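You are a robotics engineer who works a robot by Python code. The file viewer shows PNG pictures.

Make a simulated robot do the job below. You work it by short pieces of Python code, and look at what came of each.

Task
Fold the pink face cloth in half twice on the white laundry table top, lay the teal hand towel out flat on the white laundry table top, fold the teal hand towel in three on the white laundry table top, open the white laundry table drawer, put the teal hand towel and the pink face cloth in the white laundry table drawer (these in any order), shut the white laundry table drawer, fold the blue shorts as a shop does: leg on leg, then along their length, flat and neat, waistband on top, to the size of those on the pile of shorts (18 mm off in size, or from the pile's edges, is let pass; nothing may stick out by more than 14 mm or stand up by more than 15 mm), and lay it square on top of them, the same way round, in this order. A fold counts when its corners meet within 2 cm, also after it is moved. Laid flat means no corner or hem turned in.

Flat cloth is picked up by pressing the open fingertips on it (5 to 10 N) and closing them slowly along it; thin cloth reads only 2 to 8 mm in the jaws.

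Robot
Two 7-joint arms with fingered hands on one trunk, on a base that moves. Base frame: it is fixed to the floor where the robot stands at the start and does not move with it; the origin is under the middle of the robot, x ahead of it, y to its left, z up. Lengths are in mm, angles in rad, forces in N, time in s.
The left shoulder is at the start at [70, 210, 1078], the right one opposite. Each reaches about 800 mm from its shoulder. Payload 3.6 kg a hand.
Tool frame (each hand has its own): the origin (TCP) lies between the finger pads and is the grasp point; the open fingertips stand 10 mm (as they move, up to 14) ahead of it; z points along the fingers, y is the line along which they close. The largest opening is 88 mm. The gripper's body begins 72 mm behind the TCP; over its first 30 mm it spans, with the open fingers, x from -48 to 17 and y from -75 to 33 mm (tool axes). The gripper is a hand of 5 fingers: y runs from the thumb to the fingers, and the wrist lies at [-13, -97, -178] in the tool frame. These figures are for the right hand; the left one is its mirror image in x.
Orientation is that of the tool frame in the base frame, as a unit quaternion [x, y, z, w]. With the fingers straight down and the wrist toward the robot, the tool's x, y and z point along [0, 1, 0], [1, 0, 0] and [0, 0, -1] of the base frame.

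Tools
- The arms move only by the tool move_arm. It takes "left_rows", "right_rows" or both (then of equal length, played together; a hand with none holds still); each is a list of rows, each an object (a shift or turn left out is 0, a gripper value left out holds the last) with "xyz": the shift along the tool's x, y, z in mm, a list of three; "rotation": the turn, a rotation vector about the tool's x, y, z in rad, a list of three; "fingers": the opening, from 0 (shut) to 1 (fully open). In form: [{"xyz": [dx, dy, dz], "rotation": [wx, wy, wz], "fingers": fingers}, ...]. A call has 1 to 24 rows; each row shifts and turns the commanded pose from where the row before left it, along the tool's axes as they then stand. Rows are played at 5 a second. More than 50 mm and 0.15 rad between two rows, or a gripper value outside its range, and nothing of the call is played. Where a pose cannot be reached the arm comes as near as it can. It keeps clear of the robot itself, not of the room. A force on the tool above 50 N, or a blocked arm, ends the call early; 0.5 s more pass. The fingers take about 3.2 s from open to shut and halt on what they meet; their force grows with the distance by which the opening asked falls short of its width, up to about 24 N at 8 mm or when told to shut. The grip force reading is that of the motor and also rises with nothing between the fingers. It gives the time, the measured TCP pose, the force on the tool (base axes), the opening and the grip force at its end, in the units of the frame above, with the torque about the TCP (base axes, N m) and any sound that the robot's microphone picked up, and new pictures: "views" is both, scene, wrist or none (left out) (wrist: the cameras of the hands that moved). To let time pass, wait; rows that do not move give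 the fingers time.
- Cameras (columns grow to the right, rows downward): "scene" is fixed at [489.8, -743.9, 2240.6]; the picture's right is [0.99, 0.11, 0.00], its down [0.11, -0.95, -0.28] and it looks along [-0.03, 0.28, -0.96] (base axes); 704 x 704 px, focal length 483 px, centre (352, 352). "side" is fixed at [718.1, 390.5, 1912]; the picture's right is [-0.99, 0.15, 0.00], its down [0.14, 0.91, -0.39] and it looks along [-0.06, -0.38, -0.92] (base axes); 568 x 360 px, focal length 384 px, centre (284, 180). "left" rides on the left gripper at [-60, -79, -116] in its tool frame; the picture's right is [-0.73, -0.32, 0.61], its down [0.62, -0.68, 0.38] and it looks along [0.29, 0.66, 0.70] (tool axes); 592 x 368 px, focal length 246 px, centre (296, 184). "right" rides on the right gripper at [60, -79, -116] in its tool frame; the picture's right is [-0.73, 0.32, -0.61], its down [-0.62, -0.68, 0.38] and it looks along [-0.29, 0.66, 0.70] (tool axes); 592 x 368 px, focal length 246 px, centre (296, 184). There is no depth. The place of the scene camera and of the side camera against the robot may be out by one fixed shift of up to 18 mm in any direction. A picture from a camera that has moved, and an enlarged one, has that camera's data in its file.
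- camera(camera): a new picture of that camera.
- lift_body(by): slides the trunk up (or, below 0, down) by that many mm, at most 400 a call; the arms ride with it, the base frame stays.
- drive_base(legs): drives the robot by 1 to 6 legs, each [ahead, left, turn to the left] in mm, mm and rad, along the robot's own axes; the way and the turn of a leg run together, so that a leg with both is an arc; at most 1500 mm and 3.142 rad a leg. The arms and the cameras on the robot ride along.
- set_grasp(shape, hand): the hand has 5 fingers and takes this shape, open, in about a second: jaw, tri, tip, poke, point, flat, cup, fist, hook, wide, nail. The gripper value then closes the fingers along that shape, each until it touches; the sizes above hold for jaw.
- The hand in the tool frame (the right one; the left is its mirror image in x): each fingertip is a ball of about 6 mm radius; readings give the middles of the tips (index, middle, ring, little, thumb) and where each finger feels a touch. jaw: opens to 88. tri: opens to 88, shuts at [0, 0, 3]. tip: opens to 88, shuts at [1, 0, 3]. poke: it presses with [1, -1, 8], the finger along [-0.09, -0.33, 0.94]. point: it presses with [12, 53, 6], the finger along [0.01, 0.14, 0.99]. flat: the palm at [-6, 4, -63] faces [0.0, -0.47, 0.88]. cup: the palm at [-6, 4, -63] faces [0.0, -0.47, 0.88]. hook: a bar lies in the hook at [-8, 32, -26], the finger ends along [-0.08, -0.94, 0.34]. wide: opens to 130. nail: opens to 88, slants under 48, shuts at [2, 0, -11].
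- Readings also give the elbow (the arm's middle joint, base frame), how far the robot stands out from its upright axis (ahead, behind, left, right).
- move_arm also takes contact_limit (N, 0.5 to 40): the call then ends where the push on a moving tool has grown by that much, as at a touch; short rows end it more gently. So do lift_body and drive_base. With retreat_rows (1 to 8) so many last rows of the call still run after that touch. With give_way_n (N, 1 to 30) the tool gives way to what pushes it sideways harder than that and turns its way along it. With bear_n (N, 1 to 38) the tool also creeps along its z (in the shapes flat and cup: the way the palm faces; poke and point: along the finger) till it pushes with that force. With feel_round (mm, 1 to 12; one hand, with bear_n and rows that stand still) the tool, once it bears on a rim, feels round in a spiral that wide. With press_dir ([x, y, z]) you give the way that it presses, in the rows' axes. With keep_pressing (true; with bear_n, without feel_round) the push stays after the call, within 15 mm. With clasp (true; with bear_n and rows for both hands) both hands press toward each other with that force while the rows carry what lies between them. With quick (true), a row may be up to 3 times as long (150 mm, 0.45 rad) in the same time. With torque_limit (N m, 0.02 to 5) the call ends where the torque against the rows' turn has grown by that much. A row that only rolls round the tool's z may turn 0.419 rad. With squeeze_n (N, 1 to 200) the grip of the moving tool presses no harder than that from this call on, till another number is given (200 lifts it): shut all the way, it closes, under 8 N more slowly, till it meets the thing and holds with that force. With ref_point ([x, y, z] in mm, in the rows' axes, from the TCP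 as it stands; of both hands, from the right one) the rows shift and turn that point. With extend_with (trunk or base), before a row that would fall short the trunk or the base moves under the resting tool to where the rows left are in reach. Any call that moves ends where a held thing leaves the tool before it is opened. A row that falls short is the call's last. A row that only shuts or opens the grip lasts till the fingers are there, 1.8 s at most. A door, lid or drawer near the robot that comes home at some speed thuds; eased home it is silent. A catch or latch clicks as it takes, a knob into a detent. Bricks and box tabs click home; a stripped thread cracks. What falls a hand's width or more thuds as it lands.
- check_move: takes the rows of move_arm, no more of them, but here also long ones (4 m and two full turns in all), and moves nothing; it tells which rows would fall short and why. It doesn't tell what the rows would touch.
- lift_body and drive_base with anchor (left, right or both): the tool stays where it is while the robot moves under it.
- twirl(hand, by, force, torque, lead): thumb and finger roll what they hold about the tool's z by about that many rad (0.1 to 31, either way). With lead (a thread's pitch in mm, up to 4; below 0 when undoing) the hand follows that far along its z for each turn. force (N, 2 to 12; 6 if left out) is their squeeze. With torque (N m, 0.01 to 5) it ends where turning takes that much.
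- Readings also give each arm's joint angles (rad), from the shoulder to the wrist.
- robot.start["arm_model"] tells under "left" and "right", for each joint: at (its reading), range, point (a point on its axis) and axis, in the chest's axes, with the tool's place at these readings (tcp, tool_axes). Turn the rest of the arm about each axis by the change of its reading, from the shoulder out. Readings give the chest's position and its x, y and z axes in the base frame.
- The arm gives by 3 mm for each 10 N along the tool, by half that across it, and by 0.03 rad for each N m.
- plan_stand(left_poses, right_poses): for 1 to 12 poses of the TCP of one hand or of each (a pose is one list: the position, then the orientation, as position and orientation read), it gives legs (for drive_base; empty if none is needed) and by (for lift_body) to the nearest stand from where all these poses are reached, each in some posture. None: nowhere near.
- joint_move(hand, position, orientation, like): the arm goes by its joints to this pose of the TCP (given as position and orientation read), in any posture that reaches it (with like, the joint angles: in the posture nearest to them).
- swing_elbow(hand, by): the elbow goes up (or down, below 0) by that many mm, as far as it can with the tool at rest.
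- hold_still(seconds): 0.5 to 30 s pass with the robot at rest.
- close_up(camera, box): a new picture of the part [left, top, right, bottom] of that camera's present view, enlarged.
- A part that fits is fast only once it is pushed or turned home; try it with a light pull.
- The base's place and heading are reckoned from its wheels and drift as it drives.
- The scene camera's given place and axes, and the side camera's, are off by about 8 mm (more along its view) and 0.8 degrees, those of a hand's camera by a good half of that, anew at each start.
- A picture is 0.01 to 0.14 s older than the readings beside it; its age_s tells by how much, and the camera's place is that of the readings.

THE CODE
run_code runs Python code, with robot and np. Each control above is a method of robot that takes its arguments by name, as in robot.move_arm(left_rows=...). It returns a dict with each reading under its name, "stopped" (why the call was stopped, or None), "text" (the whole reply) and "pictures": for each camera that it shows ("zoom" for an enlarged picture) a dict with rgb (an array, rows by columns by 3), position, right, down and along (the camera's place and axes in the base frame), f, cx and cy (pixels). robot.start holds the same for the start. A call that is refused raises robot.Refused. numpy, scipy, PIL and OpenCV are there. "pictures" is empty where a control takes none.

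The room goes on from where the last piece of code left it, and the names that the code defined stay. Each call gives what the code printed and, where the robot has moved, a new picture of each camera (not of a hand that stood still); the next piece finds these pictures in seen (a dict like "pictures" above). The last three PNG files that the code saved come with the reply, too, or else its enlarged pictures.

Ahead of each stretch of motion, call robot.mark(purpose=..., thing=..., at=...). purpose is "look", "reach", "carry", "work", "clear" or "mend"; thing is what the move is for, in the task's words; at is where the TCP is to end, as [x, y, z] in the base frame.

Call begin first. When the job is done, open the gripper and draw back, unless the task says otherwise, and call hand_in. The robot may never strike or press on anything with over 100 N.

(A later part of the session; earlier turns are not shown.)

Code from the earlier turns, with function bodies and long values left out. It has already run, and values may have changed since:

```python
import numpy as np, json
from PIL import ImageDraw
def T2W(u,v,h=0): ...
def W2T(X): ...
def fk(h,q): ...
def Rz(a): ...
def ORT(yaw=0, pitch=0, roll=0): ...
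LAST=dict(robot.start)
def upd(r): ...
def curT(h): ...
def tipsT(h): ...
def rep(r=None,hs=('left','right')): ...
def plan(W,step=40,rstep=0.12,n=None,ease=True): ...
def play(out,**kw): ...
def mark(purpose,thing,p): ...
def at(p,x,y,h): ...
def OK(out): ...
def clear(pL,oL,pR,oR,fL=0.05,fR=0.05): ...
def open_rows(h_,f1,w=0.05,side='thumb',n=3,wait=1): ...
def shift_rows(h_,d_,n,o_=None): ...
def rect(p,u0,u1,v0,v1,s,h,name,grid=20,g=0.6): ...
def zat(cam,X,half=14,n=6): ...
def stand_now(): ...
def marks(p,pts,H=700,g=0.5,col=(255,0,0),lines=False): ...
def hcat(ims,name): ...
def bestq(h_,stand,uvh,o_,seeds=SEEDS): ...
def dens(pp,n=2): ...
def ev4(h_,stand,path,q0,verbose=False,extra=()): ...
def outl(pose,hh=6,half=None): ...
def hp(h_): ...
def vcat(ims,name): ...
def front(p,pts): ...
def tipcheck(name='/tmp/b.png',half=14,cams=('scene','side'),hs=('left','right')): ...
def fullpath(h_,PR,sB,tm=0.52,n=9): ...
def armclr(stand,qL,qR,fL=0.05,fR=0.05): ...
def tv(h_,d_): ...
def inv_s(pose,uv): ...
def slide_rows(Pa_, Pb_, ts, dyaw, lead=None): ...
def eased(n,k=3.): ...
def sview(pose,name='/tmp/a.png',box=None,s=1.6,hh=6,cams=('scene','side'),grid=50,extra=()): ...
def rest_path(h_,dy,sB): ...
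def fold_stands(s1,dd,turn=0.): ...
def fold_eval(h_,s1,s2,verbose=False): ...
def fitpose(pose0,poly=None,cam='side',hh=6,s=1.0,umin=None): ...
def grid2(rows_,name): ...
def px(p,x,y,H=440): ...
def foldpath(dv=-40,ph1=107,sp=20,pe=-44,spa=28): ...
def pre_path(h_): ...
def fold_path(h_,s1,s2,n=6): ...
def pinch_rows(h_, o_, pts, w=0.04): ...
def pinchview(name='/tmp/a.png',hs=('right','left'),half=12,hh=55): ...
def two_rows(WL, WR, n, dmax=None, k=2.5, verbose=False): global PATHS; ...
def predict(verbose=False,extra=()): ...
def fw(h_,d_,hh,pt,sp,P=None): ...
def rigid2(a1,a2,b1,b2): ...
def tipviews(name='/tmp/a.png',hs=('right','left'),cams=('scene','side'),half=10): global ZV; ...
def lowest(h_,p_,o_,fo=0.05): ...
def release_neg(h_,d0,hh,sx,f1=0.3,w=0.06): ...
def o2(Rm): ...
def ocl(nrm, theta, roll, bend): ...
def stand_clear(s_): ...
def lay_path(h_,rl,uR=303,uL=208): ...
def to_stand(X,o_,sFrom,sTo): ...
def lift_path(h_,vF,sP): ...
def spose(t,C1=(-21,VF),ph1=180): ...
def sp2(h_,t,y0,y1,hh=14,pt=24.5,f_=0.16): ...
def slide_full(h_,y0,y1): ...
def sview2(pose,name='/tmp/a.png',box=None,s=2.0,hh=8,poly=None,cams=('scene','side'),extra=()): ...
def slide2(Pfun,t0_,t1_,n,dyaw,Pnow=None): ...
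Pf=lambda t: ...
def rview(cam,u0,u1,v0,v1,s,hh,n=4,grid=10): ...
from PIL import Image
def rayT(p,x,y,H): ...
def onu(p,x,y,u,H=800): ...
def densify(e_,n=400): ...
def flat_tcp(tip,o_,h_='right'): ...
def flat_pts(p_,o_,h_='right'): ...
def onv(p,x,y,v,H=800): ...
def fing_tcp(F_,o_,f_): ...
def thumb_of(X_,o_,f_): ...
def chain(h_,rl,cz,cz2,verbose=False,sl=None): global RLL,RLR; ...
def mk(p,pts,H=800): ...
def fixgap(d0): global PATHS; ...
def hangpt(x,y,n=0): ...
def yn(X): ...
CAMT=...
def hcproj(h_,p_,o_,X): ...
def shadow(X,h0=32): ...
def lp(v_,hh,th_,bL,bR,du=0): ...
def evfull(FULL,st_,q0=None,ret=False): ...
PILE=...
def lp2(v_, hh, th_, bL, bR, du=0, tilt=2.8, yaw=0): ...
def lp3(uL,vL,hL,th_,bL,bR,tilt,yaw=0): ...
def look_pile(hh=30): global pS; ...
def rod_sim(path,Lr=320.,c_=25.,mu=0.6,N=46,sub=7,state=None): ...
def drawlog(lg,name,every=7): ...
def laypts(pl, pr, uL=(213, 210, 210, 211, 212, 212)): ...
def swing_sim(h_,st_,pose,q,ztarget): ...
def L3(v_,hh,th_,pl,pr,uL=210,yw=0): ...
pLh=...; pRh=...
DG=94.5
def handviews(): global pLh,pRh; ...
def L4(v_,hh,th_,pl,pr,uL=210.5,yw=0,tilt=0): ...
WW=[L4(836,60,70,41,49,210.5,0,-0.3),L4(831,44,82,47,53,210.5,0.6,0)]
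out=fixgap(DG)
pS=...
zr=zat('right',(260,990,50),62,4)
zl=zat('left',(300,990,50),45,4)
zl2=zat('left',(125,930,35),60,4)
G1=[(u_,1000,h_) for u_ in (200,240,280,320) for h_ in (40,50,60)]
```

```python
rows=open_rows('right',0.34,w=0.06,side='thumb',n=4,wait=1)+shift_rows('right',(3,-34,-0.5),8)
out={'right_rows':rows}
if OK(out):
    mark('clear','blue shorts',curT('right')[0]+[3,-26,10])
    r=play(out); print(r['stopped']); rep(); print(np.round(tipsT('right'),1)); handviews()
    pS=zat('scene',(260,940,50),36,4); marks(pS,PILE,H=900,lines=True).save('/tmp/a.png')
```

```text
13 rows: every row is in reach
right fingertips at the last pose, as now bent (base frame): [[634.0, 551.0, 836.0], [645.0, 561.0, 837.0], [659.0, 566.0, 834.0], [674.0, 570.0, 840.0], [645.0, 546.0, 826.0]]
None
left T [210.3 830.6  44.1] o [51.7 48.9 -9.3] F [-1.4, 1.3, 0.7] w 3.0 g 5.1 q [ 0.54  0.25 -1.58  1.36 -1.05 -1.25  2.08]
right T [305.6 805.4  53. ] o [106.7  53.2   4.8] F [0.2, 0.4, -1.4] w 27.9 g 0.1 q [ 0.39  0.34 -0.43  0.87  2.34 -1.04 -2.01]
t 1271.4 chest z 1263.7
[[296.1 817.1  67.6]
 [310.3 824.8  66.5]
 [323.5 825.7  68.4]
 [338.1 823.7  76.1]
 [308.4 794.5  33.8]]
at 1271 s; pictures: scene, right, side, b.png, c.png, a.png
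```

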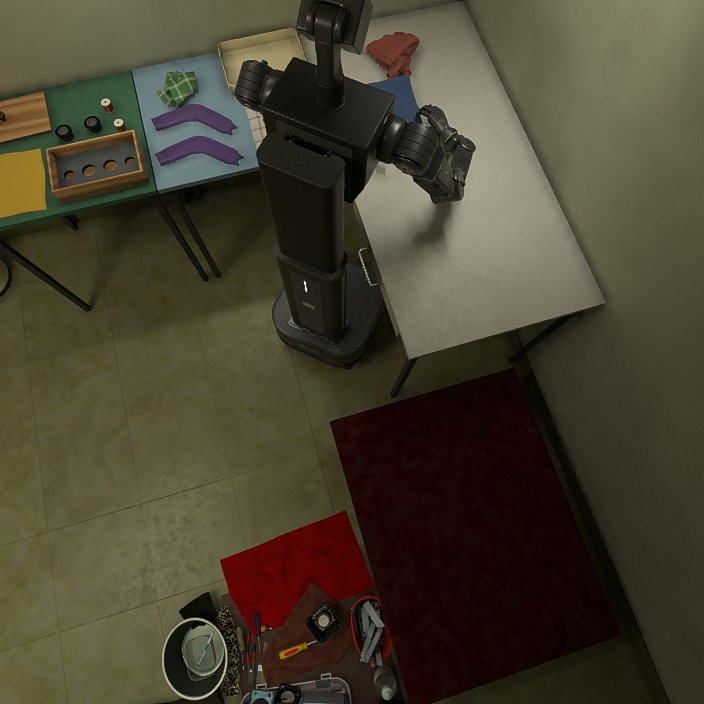

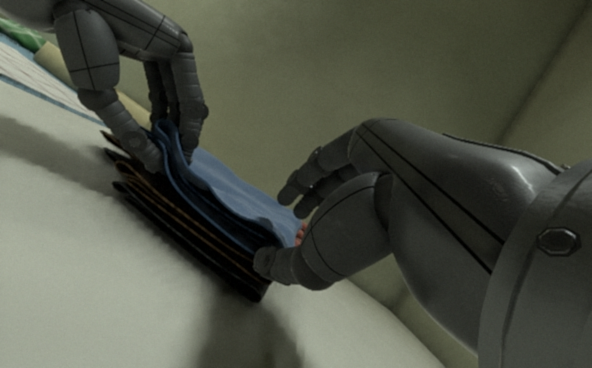

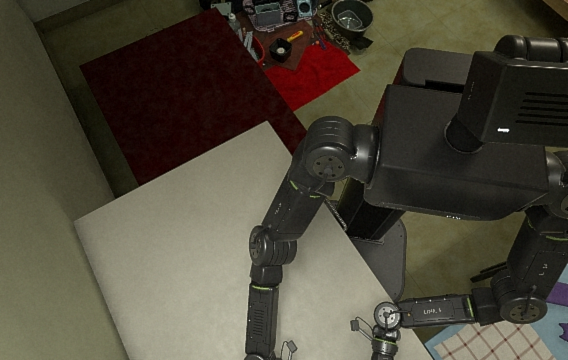

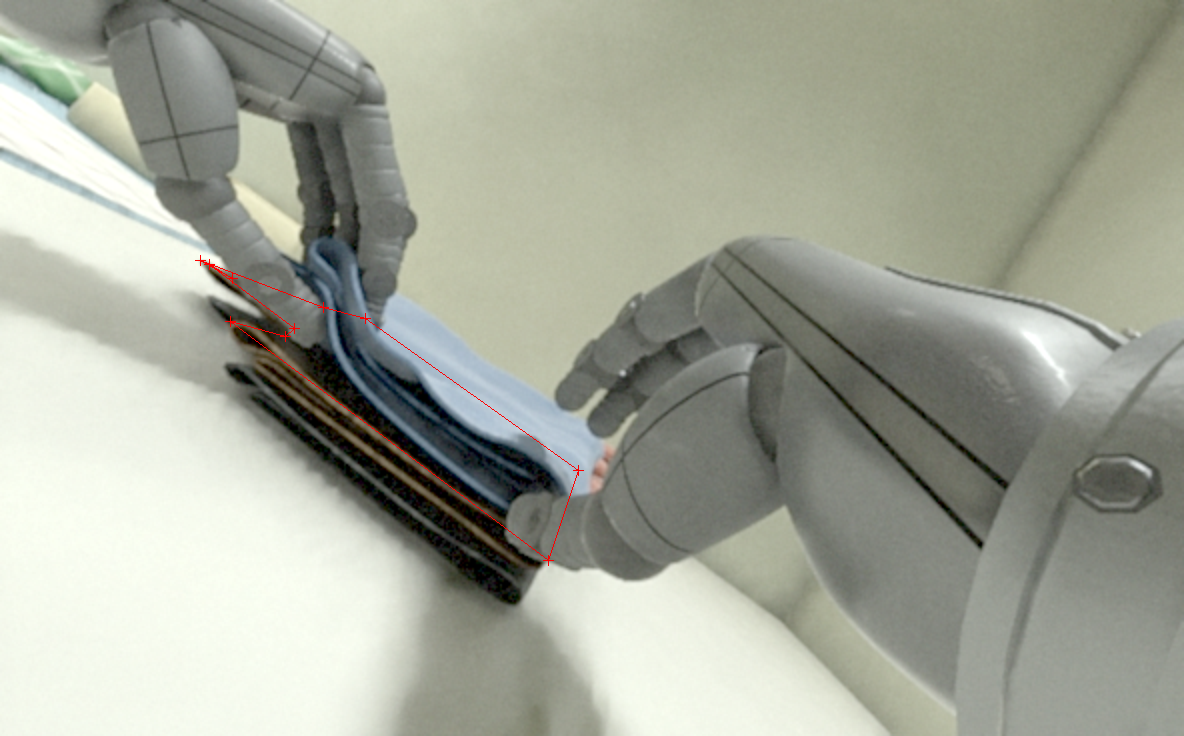

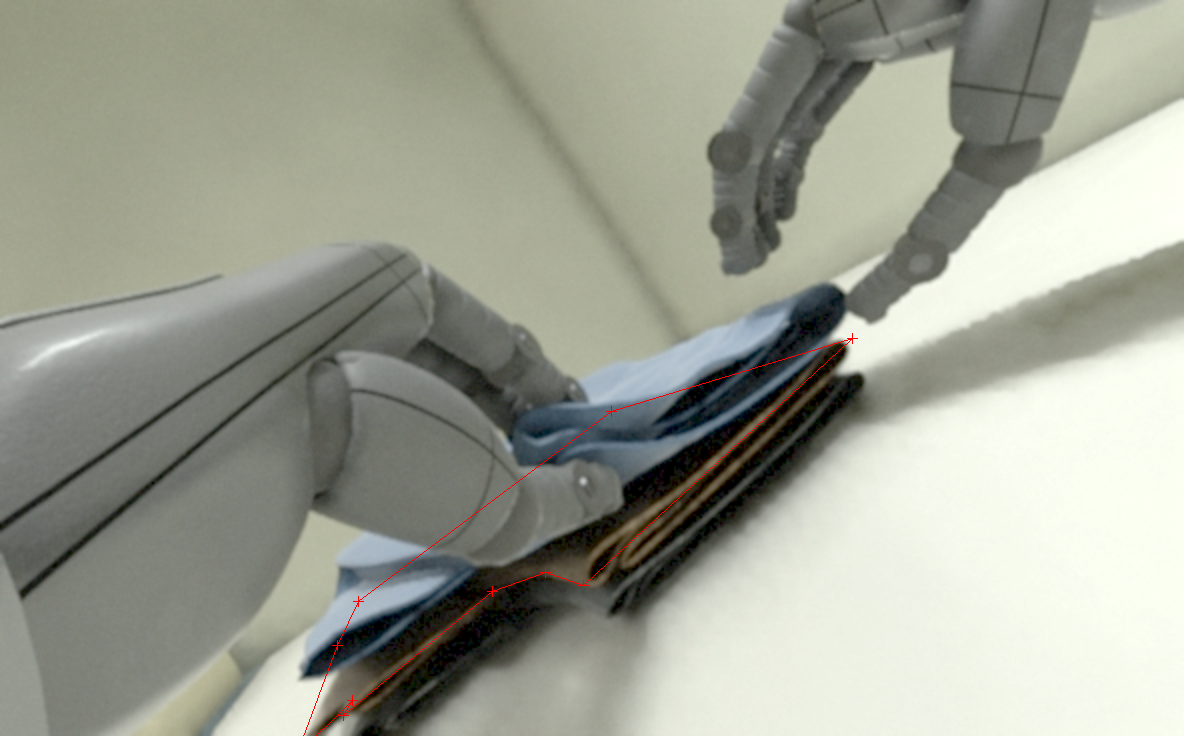

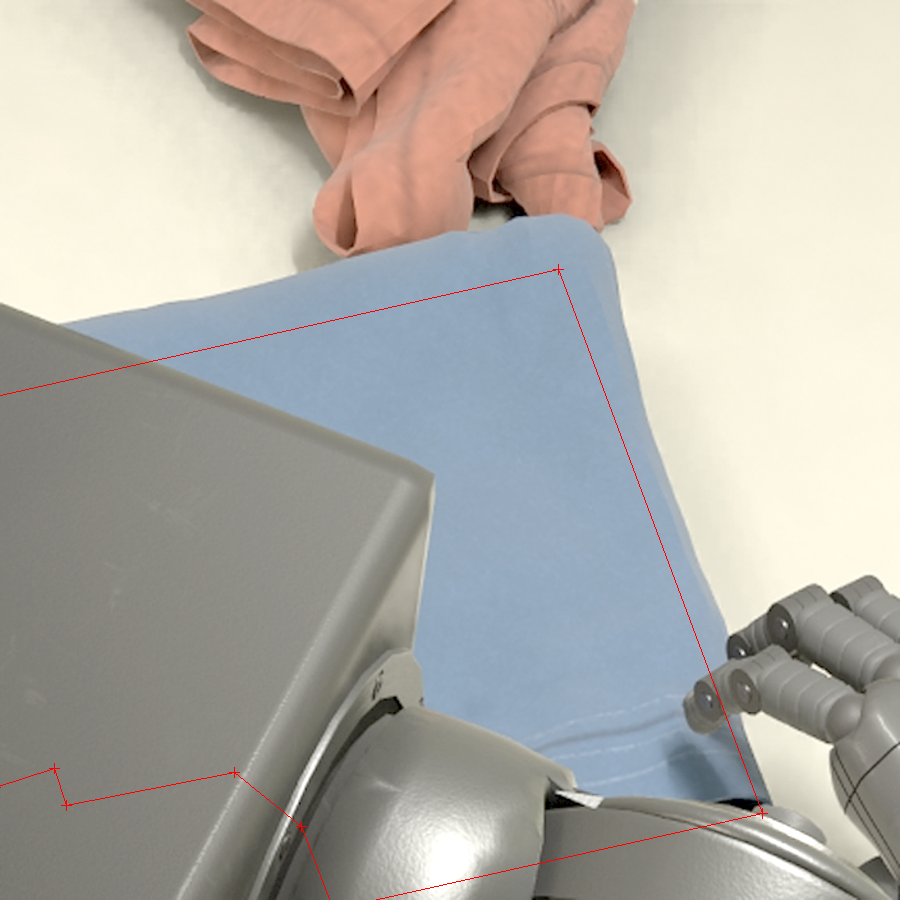

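```python
zs=zat('scene',(310,820,40),10,4); zl=zat('left',(315,815,38),30,4)
hcat([marks(zs,[(319.5,818,22),(320,812,40)],H=600),marks(zl,[(319.5,818,22),(320,812,40)],H=600)],'/tmp/a.png')
sN=np.array(stand_now())
def flatpose(h_,tip,yaw,pitch=30.5): o_=(yaw,pitch,0); return (flat_tcp(tip,o_,h_),o_)
for cz in (1263,1200,1135):
    stl=[(*sN[:3],z_) for z_ in np.linspace(sN[3],cz,6)]
    s0,qs=ev4('left',stl,[curT('left')]*6,LAST['left_joint angles']); el=fk('left',qs[-1])[2][3]
    print(cz,'left anchored',round(s0,2),qs[-1].round(2),np.r_[Rz(sN[2])[:2,:2]@el[:2]+sN[:2],el[2]+cz-780].round(0))
    s0,q1=ev4('right',stl,[curT('right')]*6,LAST['right_joint angles'])
    for tip,yaw in (((305,1012,50),90),((305,1012,50),75),((235,1012,50),80),((165,1012,50),80),((300,1005,50),45),((300,1005,50),20)):
        P_=flatpose('right',tip,yaw); s1,qs=ev4('right',stl[-1],dens([curT('right'),(P_[0]+[0,0,50],P_[1]),P_],5),q1[-1]); print('    right',tip,yaw,round(s1,2),qs[-1].round(2))
    for tip,yaw in (((315,1003,50),0),((315,1005,50),10),((315,1008,50),25)):
        P_=flatpose('left',tip,yaw); s1,q=bestq('left',stl[-1],*P_); print('    left',tip,yaw,round(s1,2),q.round(2))
```

```text
1263 left anchored 0.21 [ 0.46  0.23 -1.46  1.33 -1.14 -1.16  2.05] [-192.  790.  212.]
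    right (305, 1012, 50) 90 -0.03 [ 0.71 -0.03 -0.53  0.37  2.1  -0.44 -1.94]
    right (305, 1012, 50) 75 0.3 [ 0.72  0.11 -1.24  0.71  1.92  0.2  -1.  ]
    right (235, 1012, 50) 80 0.27 [ 0.72  0.14 -1.41  0.9   2.2   0.31 -1.2 ]
    right (165, 1012, 50) 80 0.23 [ 0.67  0.09 -1.47  1.01  2.35  0.47 -1.38]
    right (300, 1005, 50) 45 -0.01 [ 0.65 -0.24 -0.98  0.47  2.09  0.71 -1.28]
    right (300, 1005, 50) 20 -3.02 [ 0.67 -0.37 -0.43  0.33  1.71  1.1  -1.27]
    left (315, 1003, 50) 0 -0.31 [ 0.86  0.18 -1.4   0.44 -0.07  0.51  1.02]
    left (315, 1005, 50) 10 0.14 [ 0.66  0.09 -0.68  0.54 -0.95  0.37  1.3 ]
    left (315, 1008, 50) 25 0.39 [ 0.59  0.13 -0.9   0.79 -1.08 -0.1   1.71]
1200 left anchored 0.21 [ 0.45  0.3  -1.36  1.6  -1.05 -1.17  1.81] [-210.  802.  152.]
    right (305, 1012, 50) 90 0.52 [ 0.75  0.27 -1.08  0.93  1.75 -0.16 -0.99]
    right (305, 1012, 50) 75 0.05 [ 1.09  0.27 -1.9   1.09  2.61  0.5  -1.04]
    right (235, 1012, 50) 80 0.04 [ 1.07  0.25 -1.91  1.22  2.63  0.57 -1.13]
    right (165, 1012, 50) 80 0.01 [ 0.87  0.2  -1.65  1.3   2.69  0.66 -1.49]
    right (300, 1005, 50) 45 0.21 [ 0.69 -0.03 -1.19  0.96  2.54  0.95 -1.56]
    right (300, 1005, 50) 20 -3.29 [ 0.91 -0.4  -1.12  0.03  2.49  1.09 -1.18]
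    left (315, 1003, 50) 0 0.38 [ 0.81  0.32 -1.11  0.78 -0.77  0.4   1.54]
    left (315, 1005, 50) 10 0.6 [ 0.85  0.39 -1.34  1.   -0.21  0.04  1.23]
    left (315, 1008, 50) 25 0.61 [ 0.67  0.32 -1.09  1.14 -0.3  -0.32  1.15]
1135 left anchored 0.21 [ 0.43  0.32 -1.24  1.82 -0.96 -1.18  1.56] [-217.  804.   87.]
    right (305, 1012, 50) 90 0.53 [ 0.81  0.39 -1.11  1.2   0.96 -0.25 -0.08]
    right (305, 1012, 50) 75 -0.53 [ 1.46  0.23 -2.32  1.33  2.83  0.65 -0.79]
    right (235, 1012, 50) 80 -0.61 [ 1.47  0.18 -2.31  1.44  2.84  0.73 -0.85]
    right (165, 1012, 50) 80 -1.08 [ 1.01  0.27 -1.69  1.52  2.86  0.78 -1.59]
    right (300, 1005, 50) 45 0.0 [ 0.63 -0.   -0.99  1.23  2.57  1.04 -1.86]
    right (300, 1005, 50) 20 -0.42 [ 0.89 -0.4  -1.07  0.46  2.53  1.28 -1.42]
    left (315, 1003, 50) 0 0.61 [ 1.13  0.5  -1.67  1.09  0.01  0.18  1.26]
    left (315, 1005, 50) 10 0.61 [ 1.05  0.52 -1.56  1.25 -0.11 -0.11  1.36]
    left (315, 1008, 50) 25 0.61 [ 0.89  0.46 -1.35  1.38 -0.14 -0.5   1.29]
at 1271 s; pictures: a.png
```

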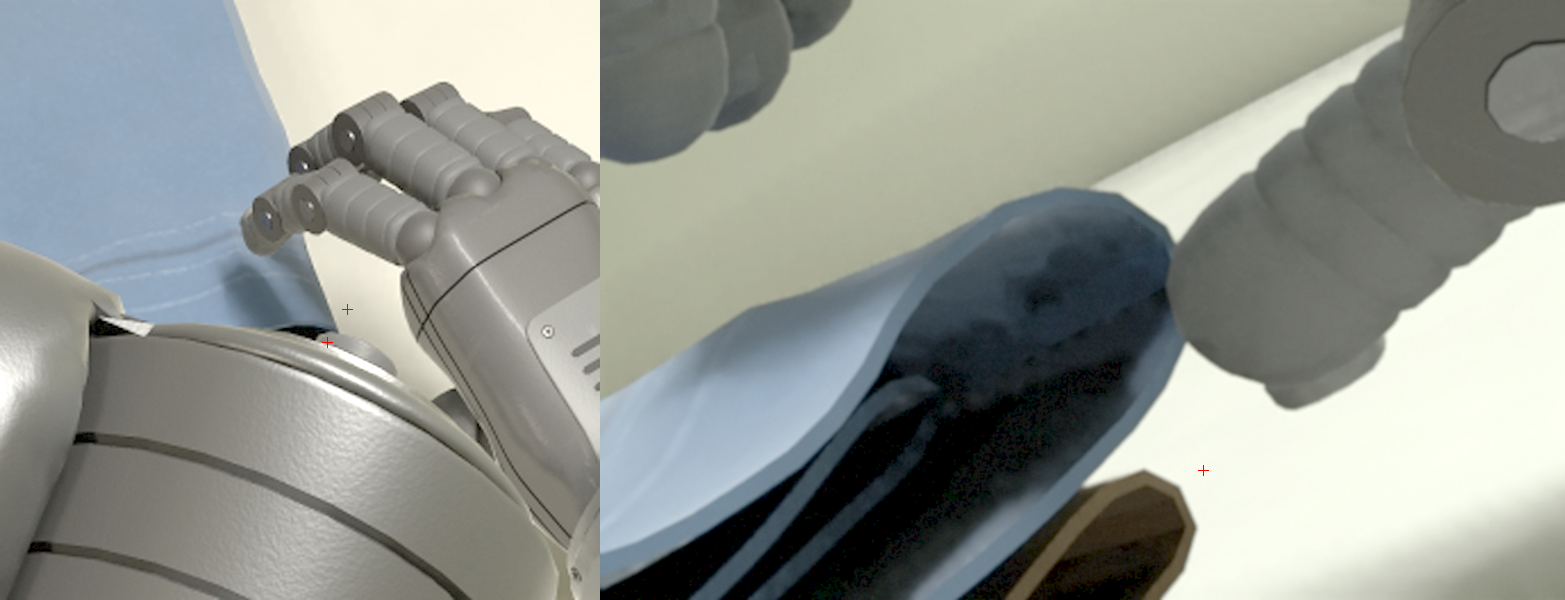

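```python
rows=open_rows('left',0.32,w=0.04,side='thumb',n=4,wait=2)+shift_rows('left',(-9,-38,0),4)
out={'left_rows':rows}
if OK(out):
    mark('clear','blue shorts',curT('left')[0]+[-4,-32,9])
    r=play(out); print(r['stopped']); rep(); print(np.round(tipsT('left'),1)); handviews()
    pS=zat('scene',(260,940,50),36,4); marks(pS,PILE,H=900,lines=True).save('/tmp/a.png')
```

```text
10 rows: every row is in reach
left fingertips at the last pose, as now bent (base frame): [[561.0, 512.0, 837.0], [547.0, 517.0, 835.0], [532.0, 516.0, 832.0], [519.0, 514.0, 838.0], [554.0, 501.0, 825.0]]
None
left T [206.7 798.8  53.4] o [51.7 48.9 -9.3] F [-1.4, 0.9, 0.2] w 28.5 g 0.1 q [ 0.37  0.22 -1.4   1.42 -1.19 -1.19  1.95]
right T [305.9 805.5  53. ] o [106.7  53.2   4.8] F [-0.1, 0.4, -1.6] w 27.9 g 0.1 q [ 0.39  0.34 -0.43  0.87  2.34 -1.04 -2.01]
t 1273.9 chest z 1263.4
[[220.6 807.   66.8]
 [210.4 816.4  65.5]
 [198.6 825.6  66.1]
 [184.1 830.1  73. ]
 [200.2 789.2  36.4]]
at 1274 s; pictures: scene, left, side, b.png, c.png, a.png
```

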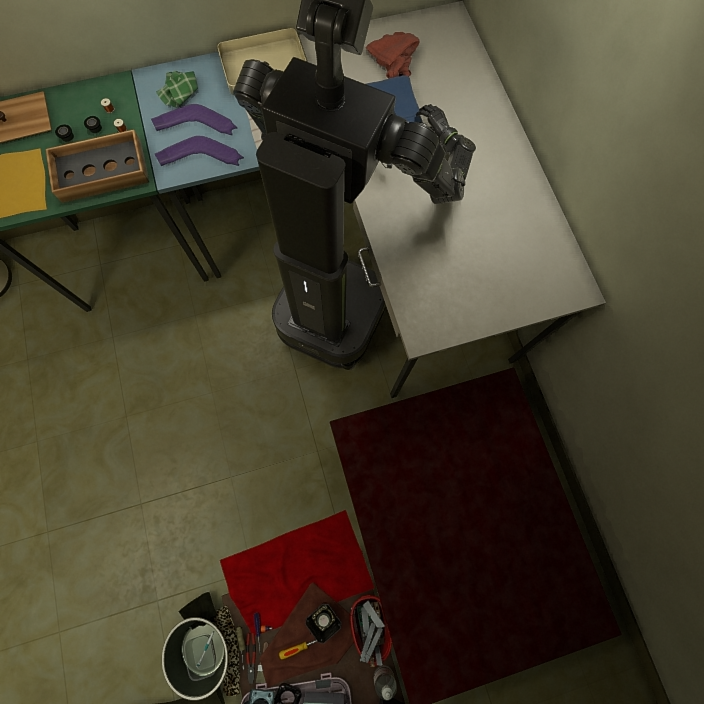

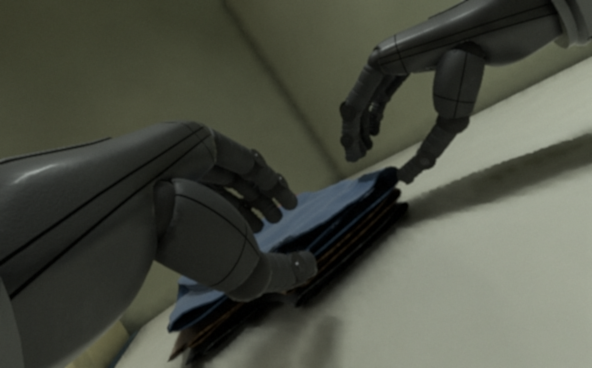

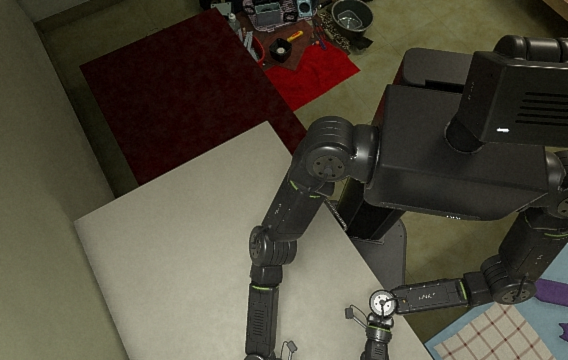

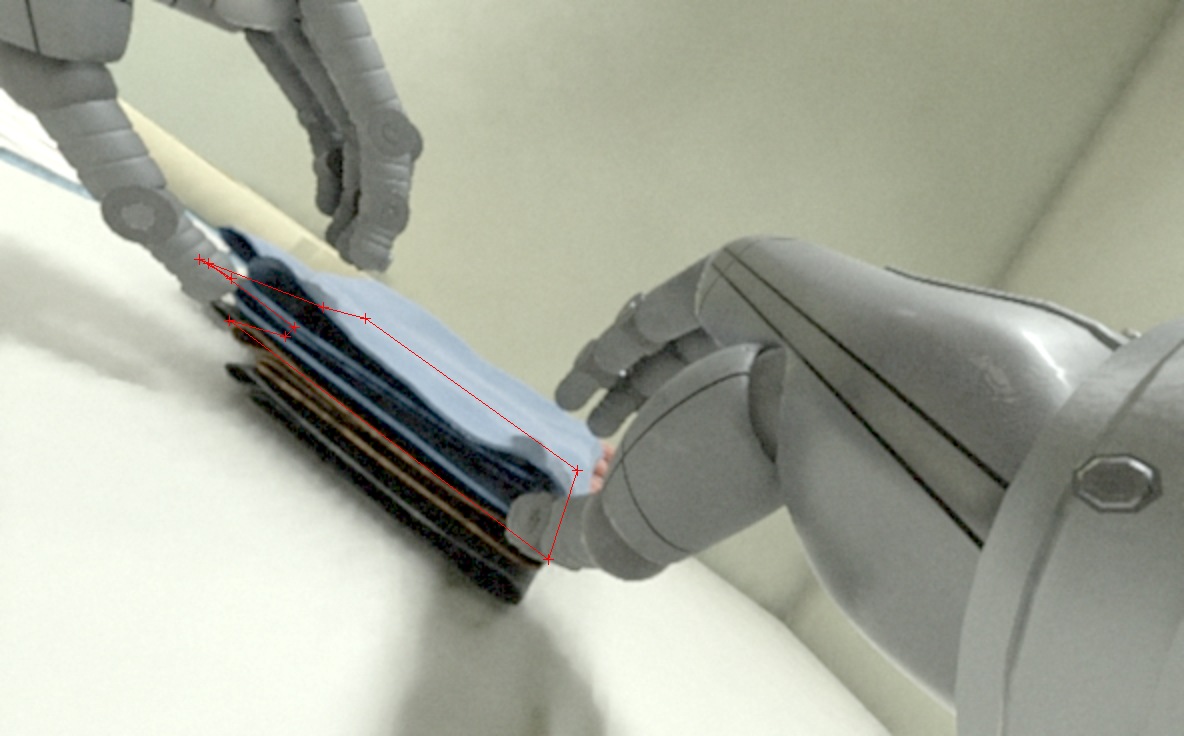

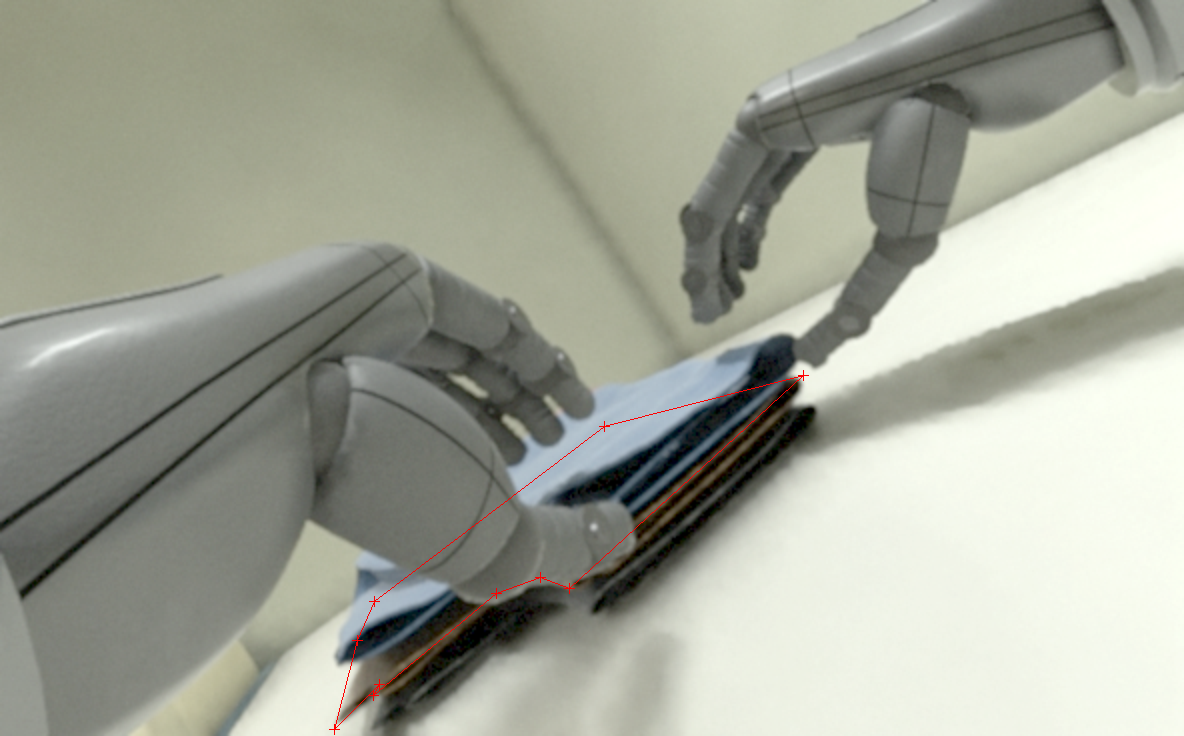

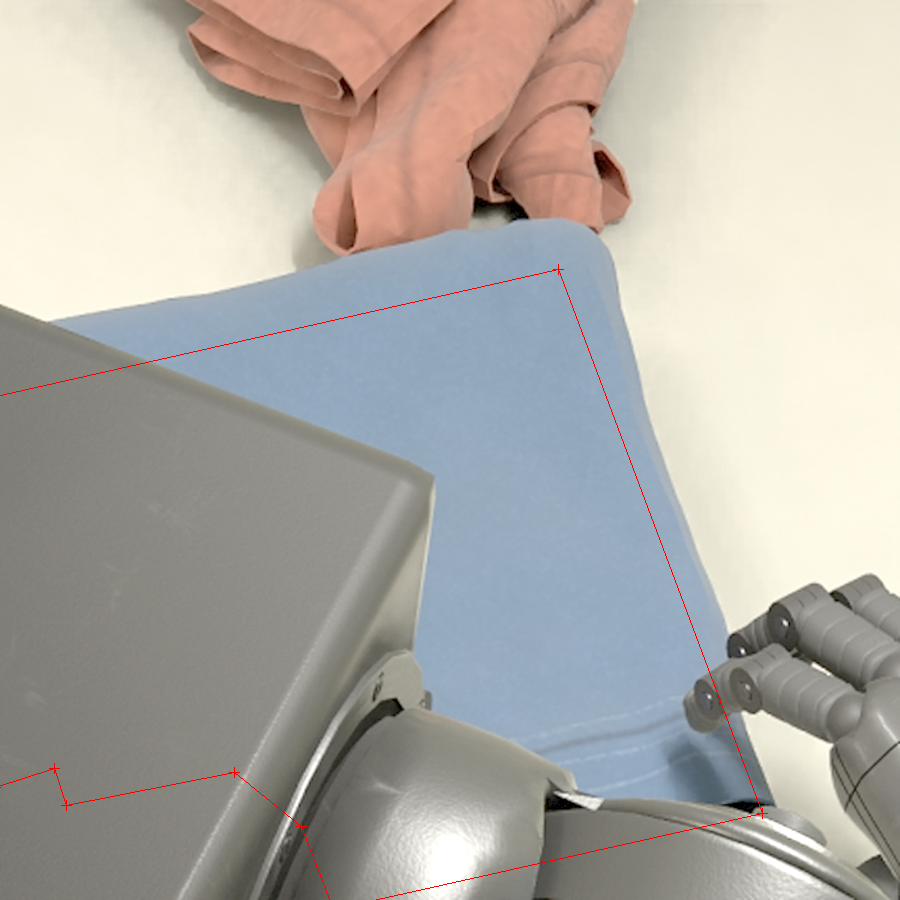

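```python
def frontview(p,v_,u0,u1,h0,h1,s=5,g=0.5):
    # rectify onto the vertical plane v=v_
    import cv2
    U,Hh=np.meshgrid(np.arange(u0,u1,1/s),np.arange(h1,h0,-1/s)); X=np.stack([U,np.full_like(U,v_),Hh],-1).reshape(-1,3)
    O_=T2W(0,0,0); Xw=O_+X@np.array([T2W(1,0,0)-O_,T2W(0,1,0)-O_,T2W(0,0,1)-O_]); d_=Xw-np.array(p['position']); z_=d_@np.array(p['along'])
    mx=(p['cx']+p['f']*(d_@np.array(p['right']))/z_-0.5).reshape(U.shape).astype(np.float32); my=(p['cy']+p['f']*(d_@np.array(p['down']))/z_-0.5).reshape(U.shape).astype(np.float32)
    a_=cv2.remap(np.asarray(p['rgb'],np.float32),mx,my,cv2.INTER_CUBIC); a_=(np.clip(a_/np.percentile(a_,99.5),0,1)**g*255).astype(np.uint8); im=Image.fromarray(a_); d=ImageDraw.Draw(im)
    for h_ in range(int(np.ceil(h0/10))*10,int(h1),10):
        d.text((2,(h1-h_)*s-5),str(h_),fill=(255,0,0))
        for u_ in range(int(np.ceil(u0/20))*20,int(u1),20):
            x,y=(u_-u0)*s,(h1-h_)*s; d.line([x-4,y,x+4,y],fill=(255,0,0)); d.line([x,y-3,x,y+3],fill=(255,0,0))
    for u_ in range(int(np.ceil(u0/20))*20,int(u1),20): d.text(((u_-u0)*s-8,2),str(u_),fill=(255,0,0))
    return im
zr=zat('right',(240,900,40),115,5); zl=zat('left',(230,900,40),150,5)
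print('cams',W2T(np.array(zr['position'])).round(0),W2T(np.array(zl['position'])).round(0))
vcat([frontview(zr,998,90,350,0,80,5),frontview(zr,815,160,340,0,65,7)],'/tmp/a.png')
vcat([frontview(zl,998,90,350,0,80,5),frontview(zl,815,160,340,0,65,7)],'/tmp/b.png')
ZR0=zr
```

```text
cams [303. 660.  64.] [158. 669.  74.]
at 1274 s; pictures: a.png, b.png
```

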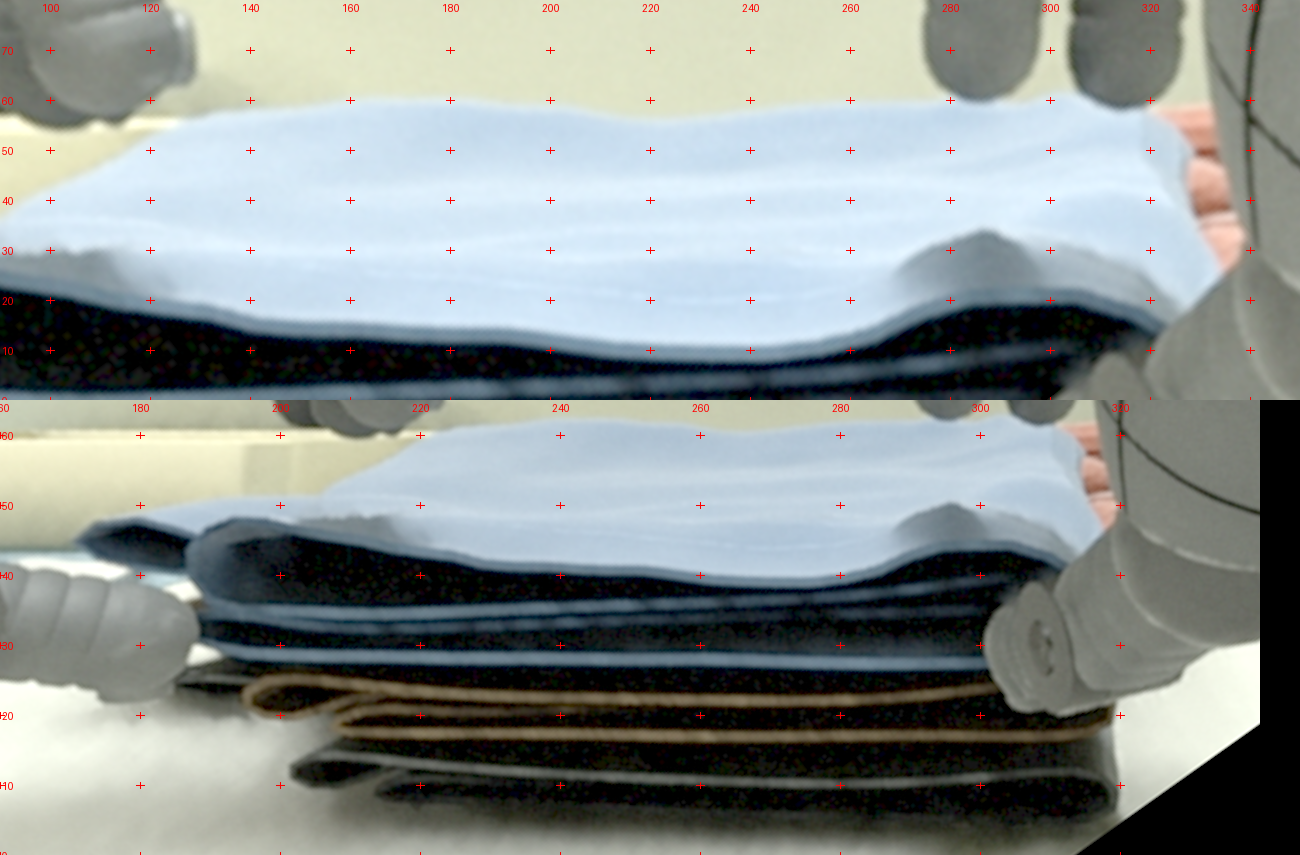

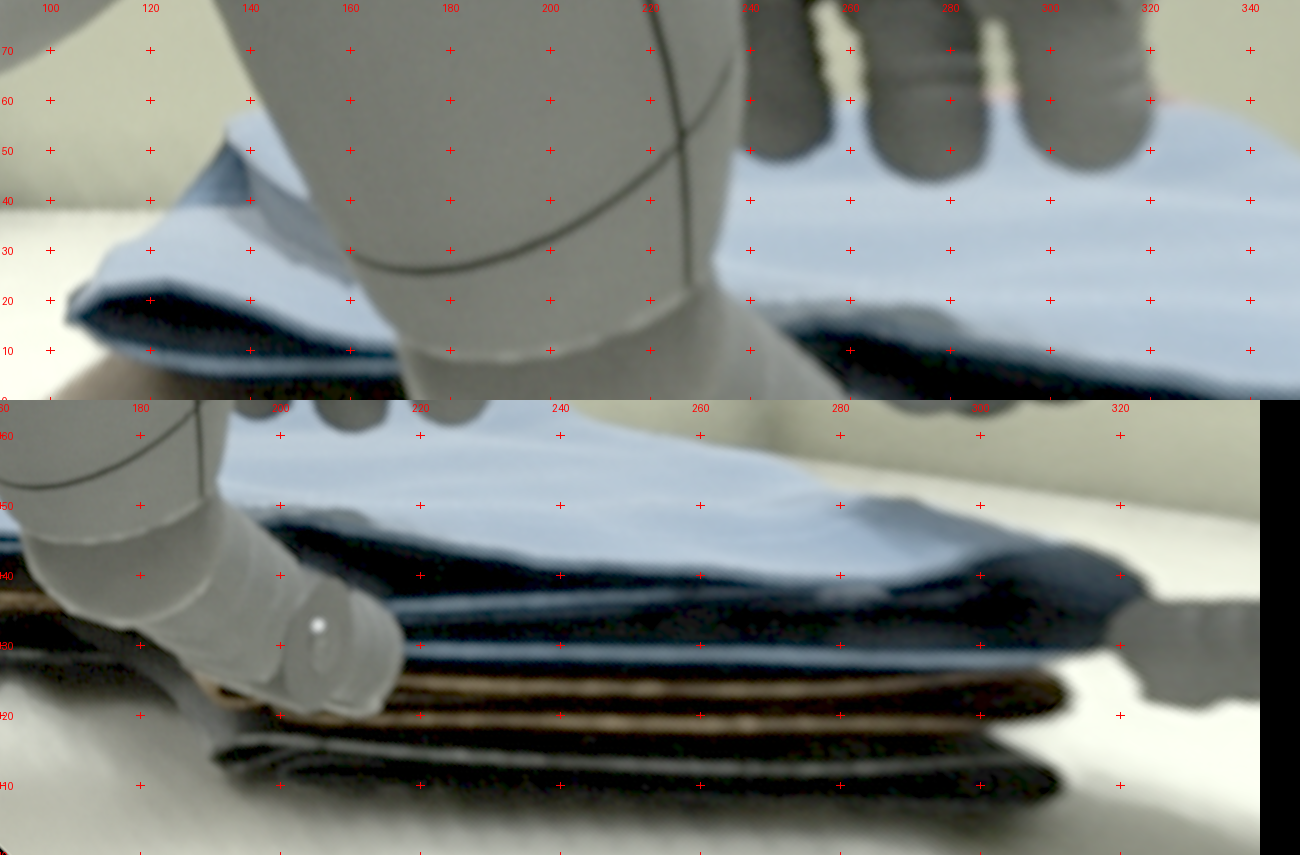

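```python
sN=np.array(stand_now()); DZ=125
OF=(3,28,0); XF=flat_tcp((323,991,50),OF,'left'); print(XF.round(0)); print(flat_pts(XF,OF,'left').round(0))
HOV=XF+[0,0,32+DZ]
pL,oL=curT('left')
W={'left':[(pL+[-6,-4,45],(48,46,-8),None),((215,880,150),(25,36,-3),None),(HOV,OF,None)]}
s0,qs=ev4('left',tuple(sN),dens([curT('left')]+[(w_[0],w_[1]) for w_ in W['left']],4),LAST['left_joint angles']); print(round(s0,2),qs[-1].round(2))
st2=(*sN[:3],sN[3]-DZ)
X2=flat_tcp((250,991,50),(3,30,0),'left')
s1,q1=ev4('left',st2,dens([(XF+[0,0,32],OF),(XF+[0,0,-14],OF),(XF+[0,0,30],OF),(X2+[0,0,30],(3,30,0)),(X2+[0,0,-14],(3,30,0))],2),qs[-1],True)
stl=[(*sN[:3],z_) for z_ in np.linspace(sN[3],sN[3]-DZ,6)]
s2,q2=ev4('right',stl,[curT('right')]*6,LAST['right_joint angles']); el=fk('right',q2[-1])[2][3]; print('right anchored',round(s2,2),q2[-1].round(2),np.r_[Rz(sN[2])[:2,:2]@el[:2]+sN[:2],el[2]+st2[3]-780].round(0))
print('clear',min(clear(a_[0],a_[1],*curT('right'),0.32,0.34)[0] for a_ in dens([curT('left')]+[(w_[0],w_[1]) for w_ in W['left']],4)))
out=plan(W,step=30,rstep=0.1); print(len(out['left_rows']),OK(out))
```

```text
[255. 979.   2.]
[[ 316.  973.   53.]
 [ 323.  991.   50.]
 [ 314. 1009.   51.]
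 [ 292. 1027.   51.]
 [ 280.  942.   59.]
 [ 229.  983.   59.]
 [ 134.  912.   67.]
 [  86.  983.  113.]]
0.24 [ 1.27  0.53 -1.8   1.27  0.2  -0.01  1.23]
l [255. 979.  34.] [ 3 28  0] s 0.76 err 0 body 125 room 82 [ 1.27  0.53 -1.8   1.27  0.2  -0.01  1.23] el [333. 339. -87.]
l [255. 979.  11.] [ 3. 28.  0.] s 0.81 err 0 body 121 room 59 [ 1.2   0.5  -1.75  1.21  0.17  0.02  1.2 ] el [ 329.  332. -106.]
l [255. 979. -12.] [ 3. 28.  0.] s 0.52 err 0 body 115 room 36 [ 1.13  0.47 -1.7   1.13  0.14  0.06  1.17] el [ 325.  323. -124.]
l [255. 979.  10.] [ 3. 28.  0.] s 0.80 err 0 body 121 room 58 [ 1.2   0.5  -1.75  1.2   0.16  0.02  1.2 ] el [ 329.  332. -107.]
l [255. 979.  32.] [ 3. 28.  0.] s 0.77 err 0 body 125 room 80 [ 1.27  0.52 -1.8   1.27  0.19 -0.01  1.23] el [332. 339. -89.]
l [220. 979.  30.] [ 3. 29.  0.] s 0.84 err 0 body 135 room 77 [ 1.2   0.65 -1.72  1.4   0.15 -0.02  1.19] el [310. 373. -97.]
l [184. 979.  29.] [ 3. 30.  0.] s 0.92 err 0 body 144 room 73 [ 1.13  0.77 -1.65  1.52  0.11 -0.02  1.16] el [ 284.  402. -104.]
l [184. 979.   7.] [ 3. 30.  0.] s 0.77 err 0 body 140 room 51 [ 1.05  0.74 -1.59  1.46  0.08  0.01  1.14] el [ 281.  395. -122.]
l [184. 979. -15.] [ 3. 30.  0.] s 0.41 err 0 body 135 room 29 [ 0.98  0.71 -1.54  1.39  0.05  0.04  1.11] el [ 278.  387. -139.]
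right anchored 0.35 [ 0.34  0.57 -0.48  1.42  2.29 -0.77 -1.6 ] [257. 364. 118.]
clear 61.4
12 rows: every row is in reach
left fingertips at the last pose, as now bent (base frame): [[548.0, 694.0, 946.0], [542.0, 706.0, 946.0], [535.0, 718.0, 948.0], [526.0, 729.0, 959.0], [513.0, 682.0, 927.0]]
12 True
at 1274 s; pictures: scene, side
```

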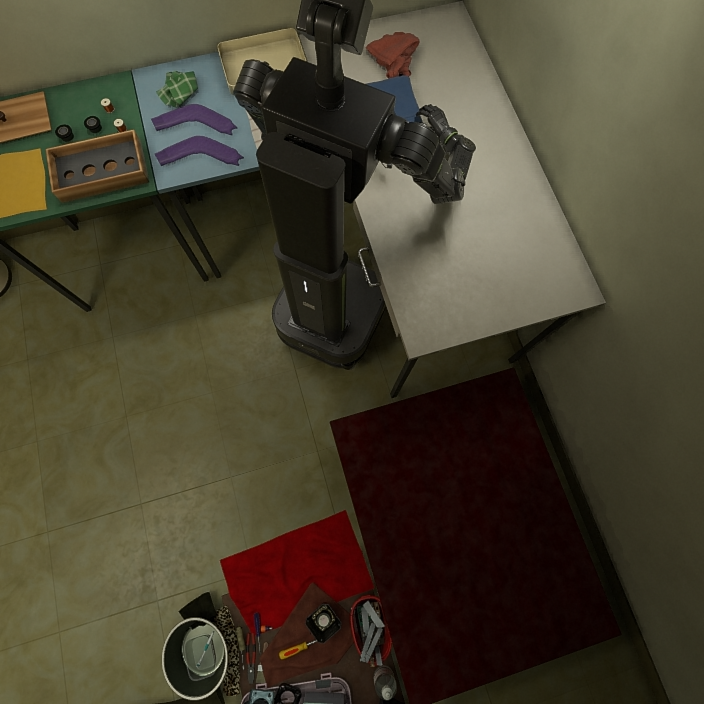

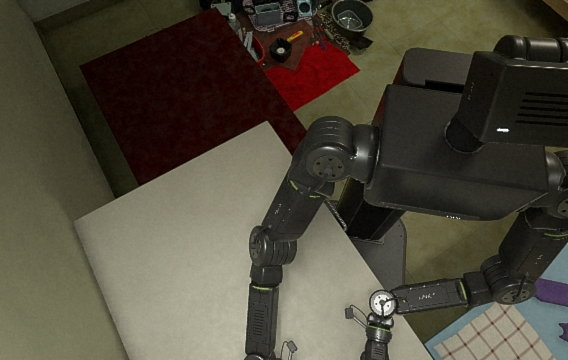

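```python
if OK(out):
    mark('reach','blue shorts',HOV)
    r=play(out); print(r['stopped']); rep()
    if not r['stopped']:
        r=upd(robot.set_grasp(shape='flat',hand='left'))
        mark('reach','blue shorts',XF+[0,0,32])
        r=upd(robot.lift_body(by=-DZ,anchor='right')); print(r['stopped']); rep(); print(np.round(tipsT('left'),1))
        look_pile(42); handviews(); rect(pS,80,350,790,1040,3.4,42,None,grid=10,g=0.55).save('/tmp/b.png')
```

```text
12 rows: every row is in reach
left fingertips at the last pose, as now bent (base frame): [[548.0, 694.0, 946.0], [542.0, 706.0, 946.0], [535.0, 718.0, 948.0], [526.0, 729.0, 959.0], [513.0, 682.0, 927.0]]
None
left T [255. 979. 159.] o [ 3.2 28.   0.2] F [-1.0, 1.6, -0.3] w 28.5 g 0.1 q [ 1.27  0.56 -1.78  1.32  0.19 -0.04  1.22]
right T [305.6 805.8  52.9] o [106.7  53.2   4.8] F [0.2, -0.2, -1.5] w 27.9 g 0.1 q [ 0.38  0.34 -0.43  0.87  2.34 -1.04 -2.01]
t 1277.2 chest z 1264.0
None
left T [254.9 978.2  33.5] o [ 3.2 28.   0.2] F [-1.7, 1.7, 0.1] w 80.7 g 0.0 q [ 1.28  0.56 -1.8   1.33 -0.01 -0.04  1.44]
right T [305.1 805.3  54.3] o [106.8  53.2   4.6] F [0.0, 0.1, -1.5] w 27.9 g 0.0 q [ 0.34  0.59 -0.49  1.46  2.3  -0.74 -1.59]
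t 1280.8 chest z 1137.8
[[ 316.8  971.5   90.5]
 [ 324.9  991.1   89.7]
 [ 315.7 1009.    88.2]
 [ 294.3 1025.8   91. ]
 [ 280.2  945.9   90.9]]
at 1281 s; pictures: scene, left, side, a.png, c.png, b.png
```

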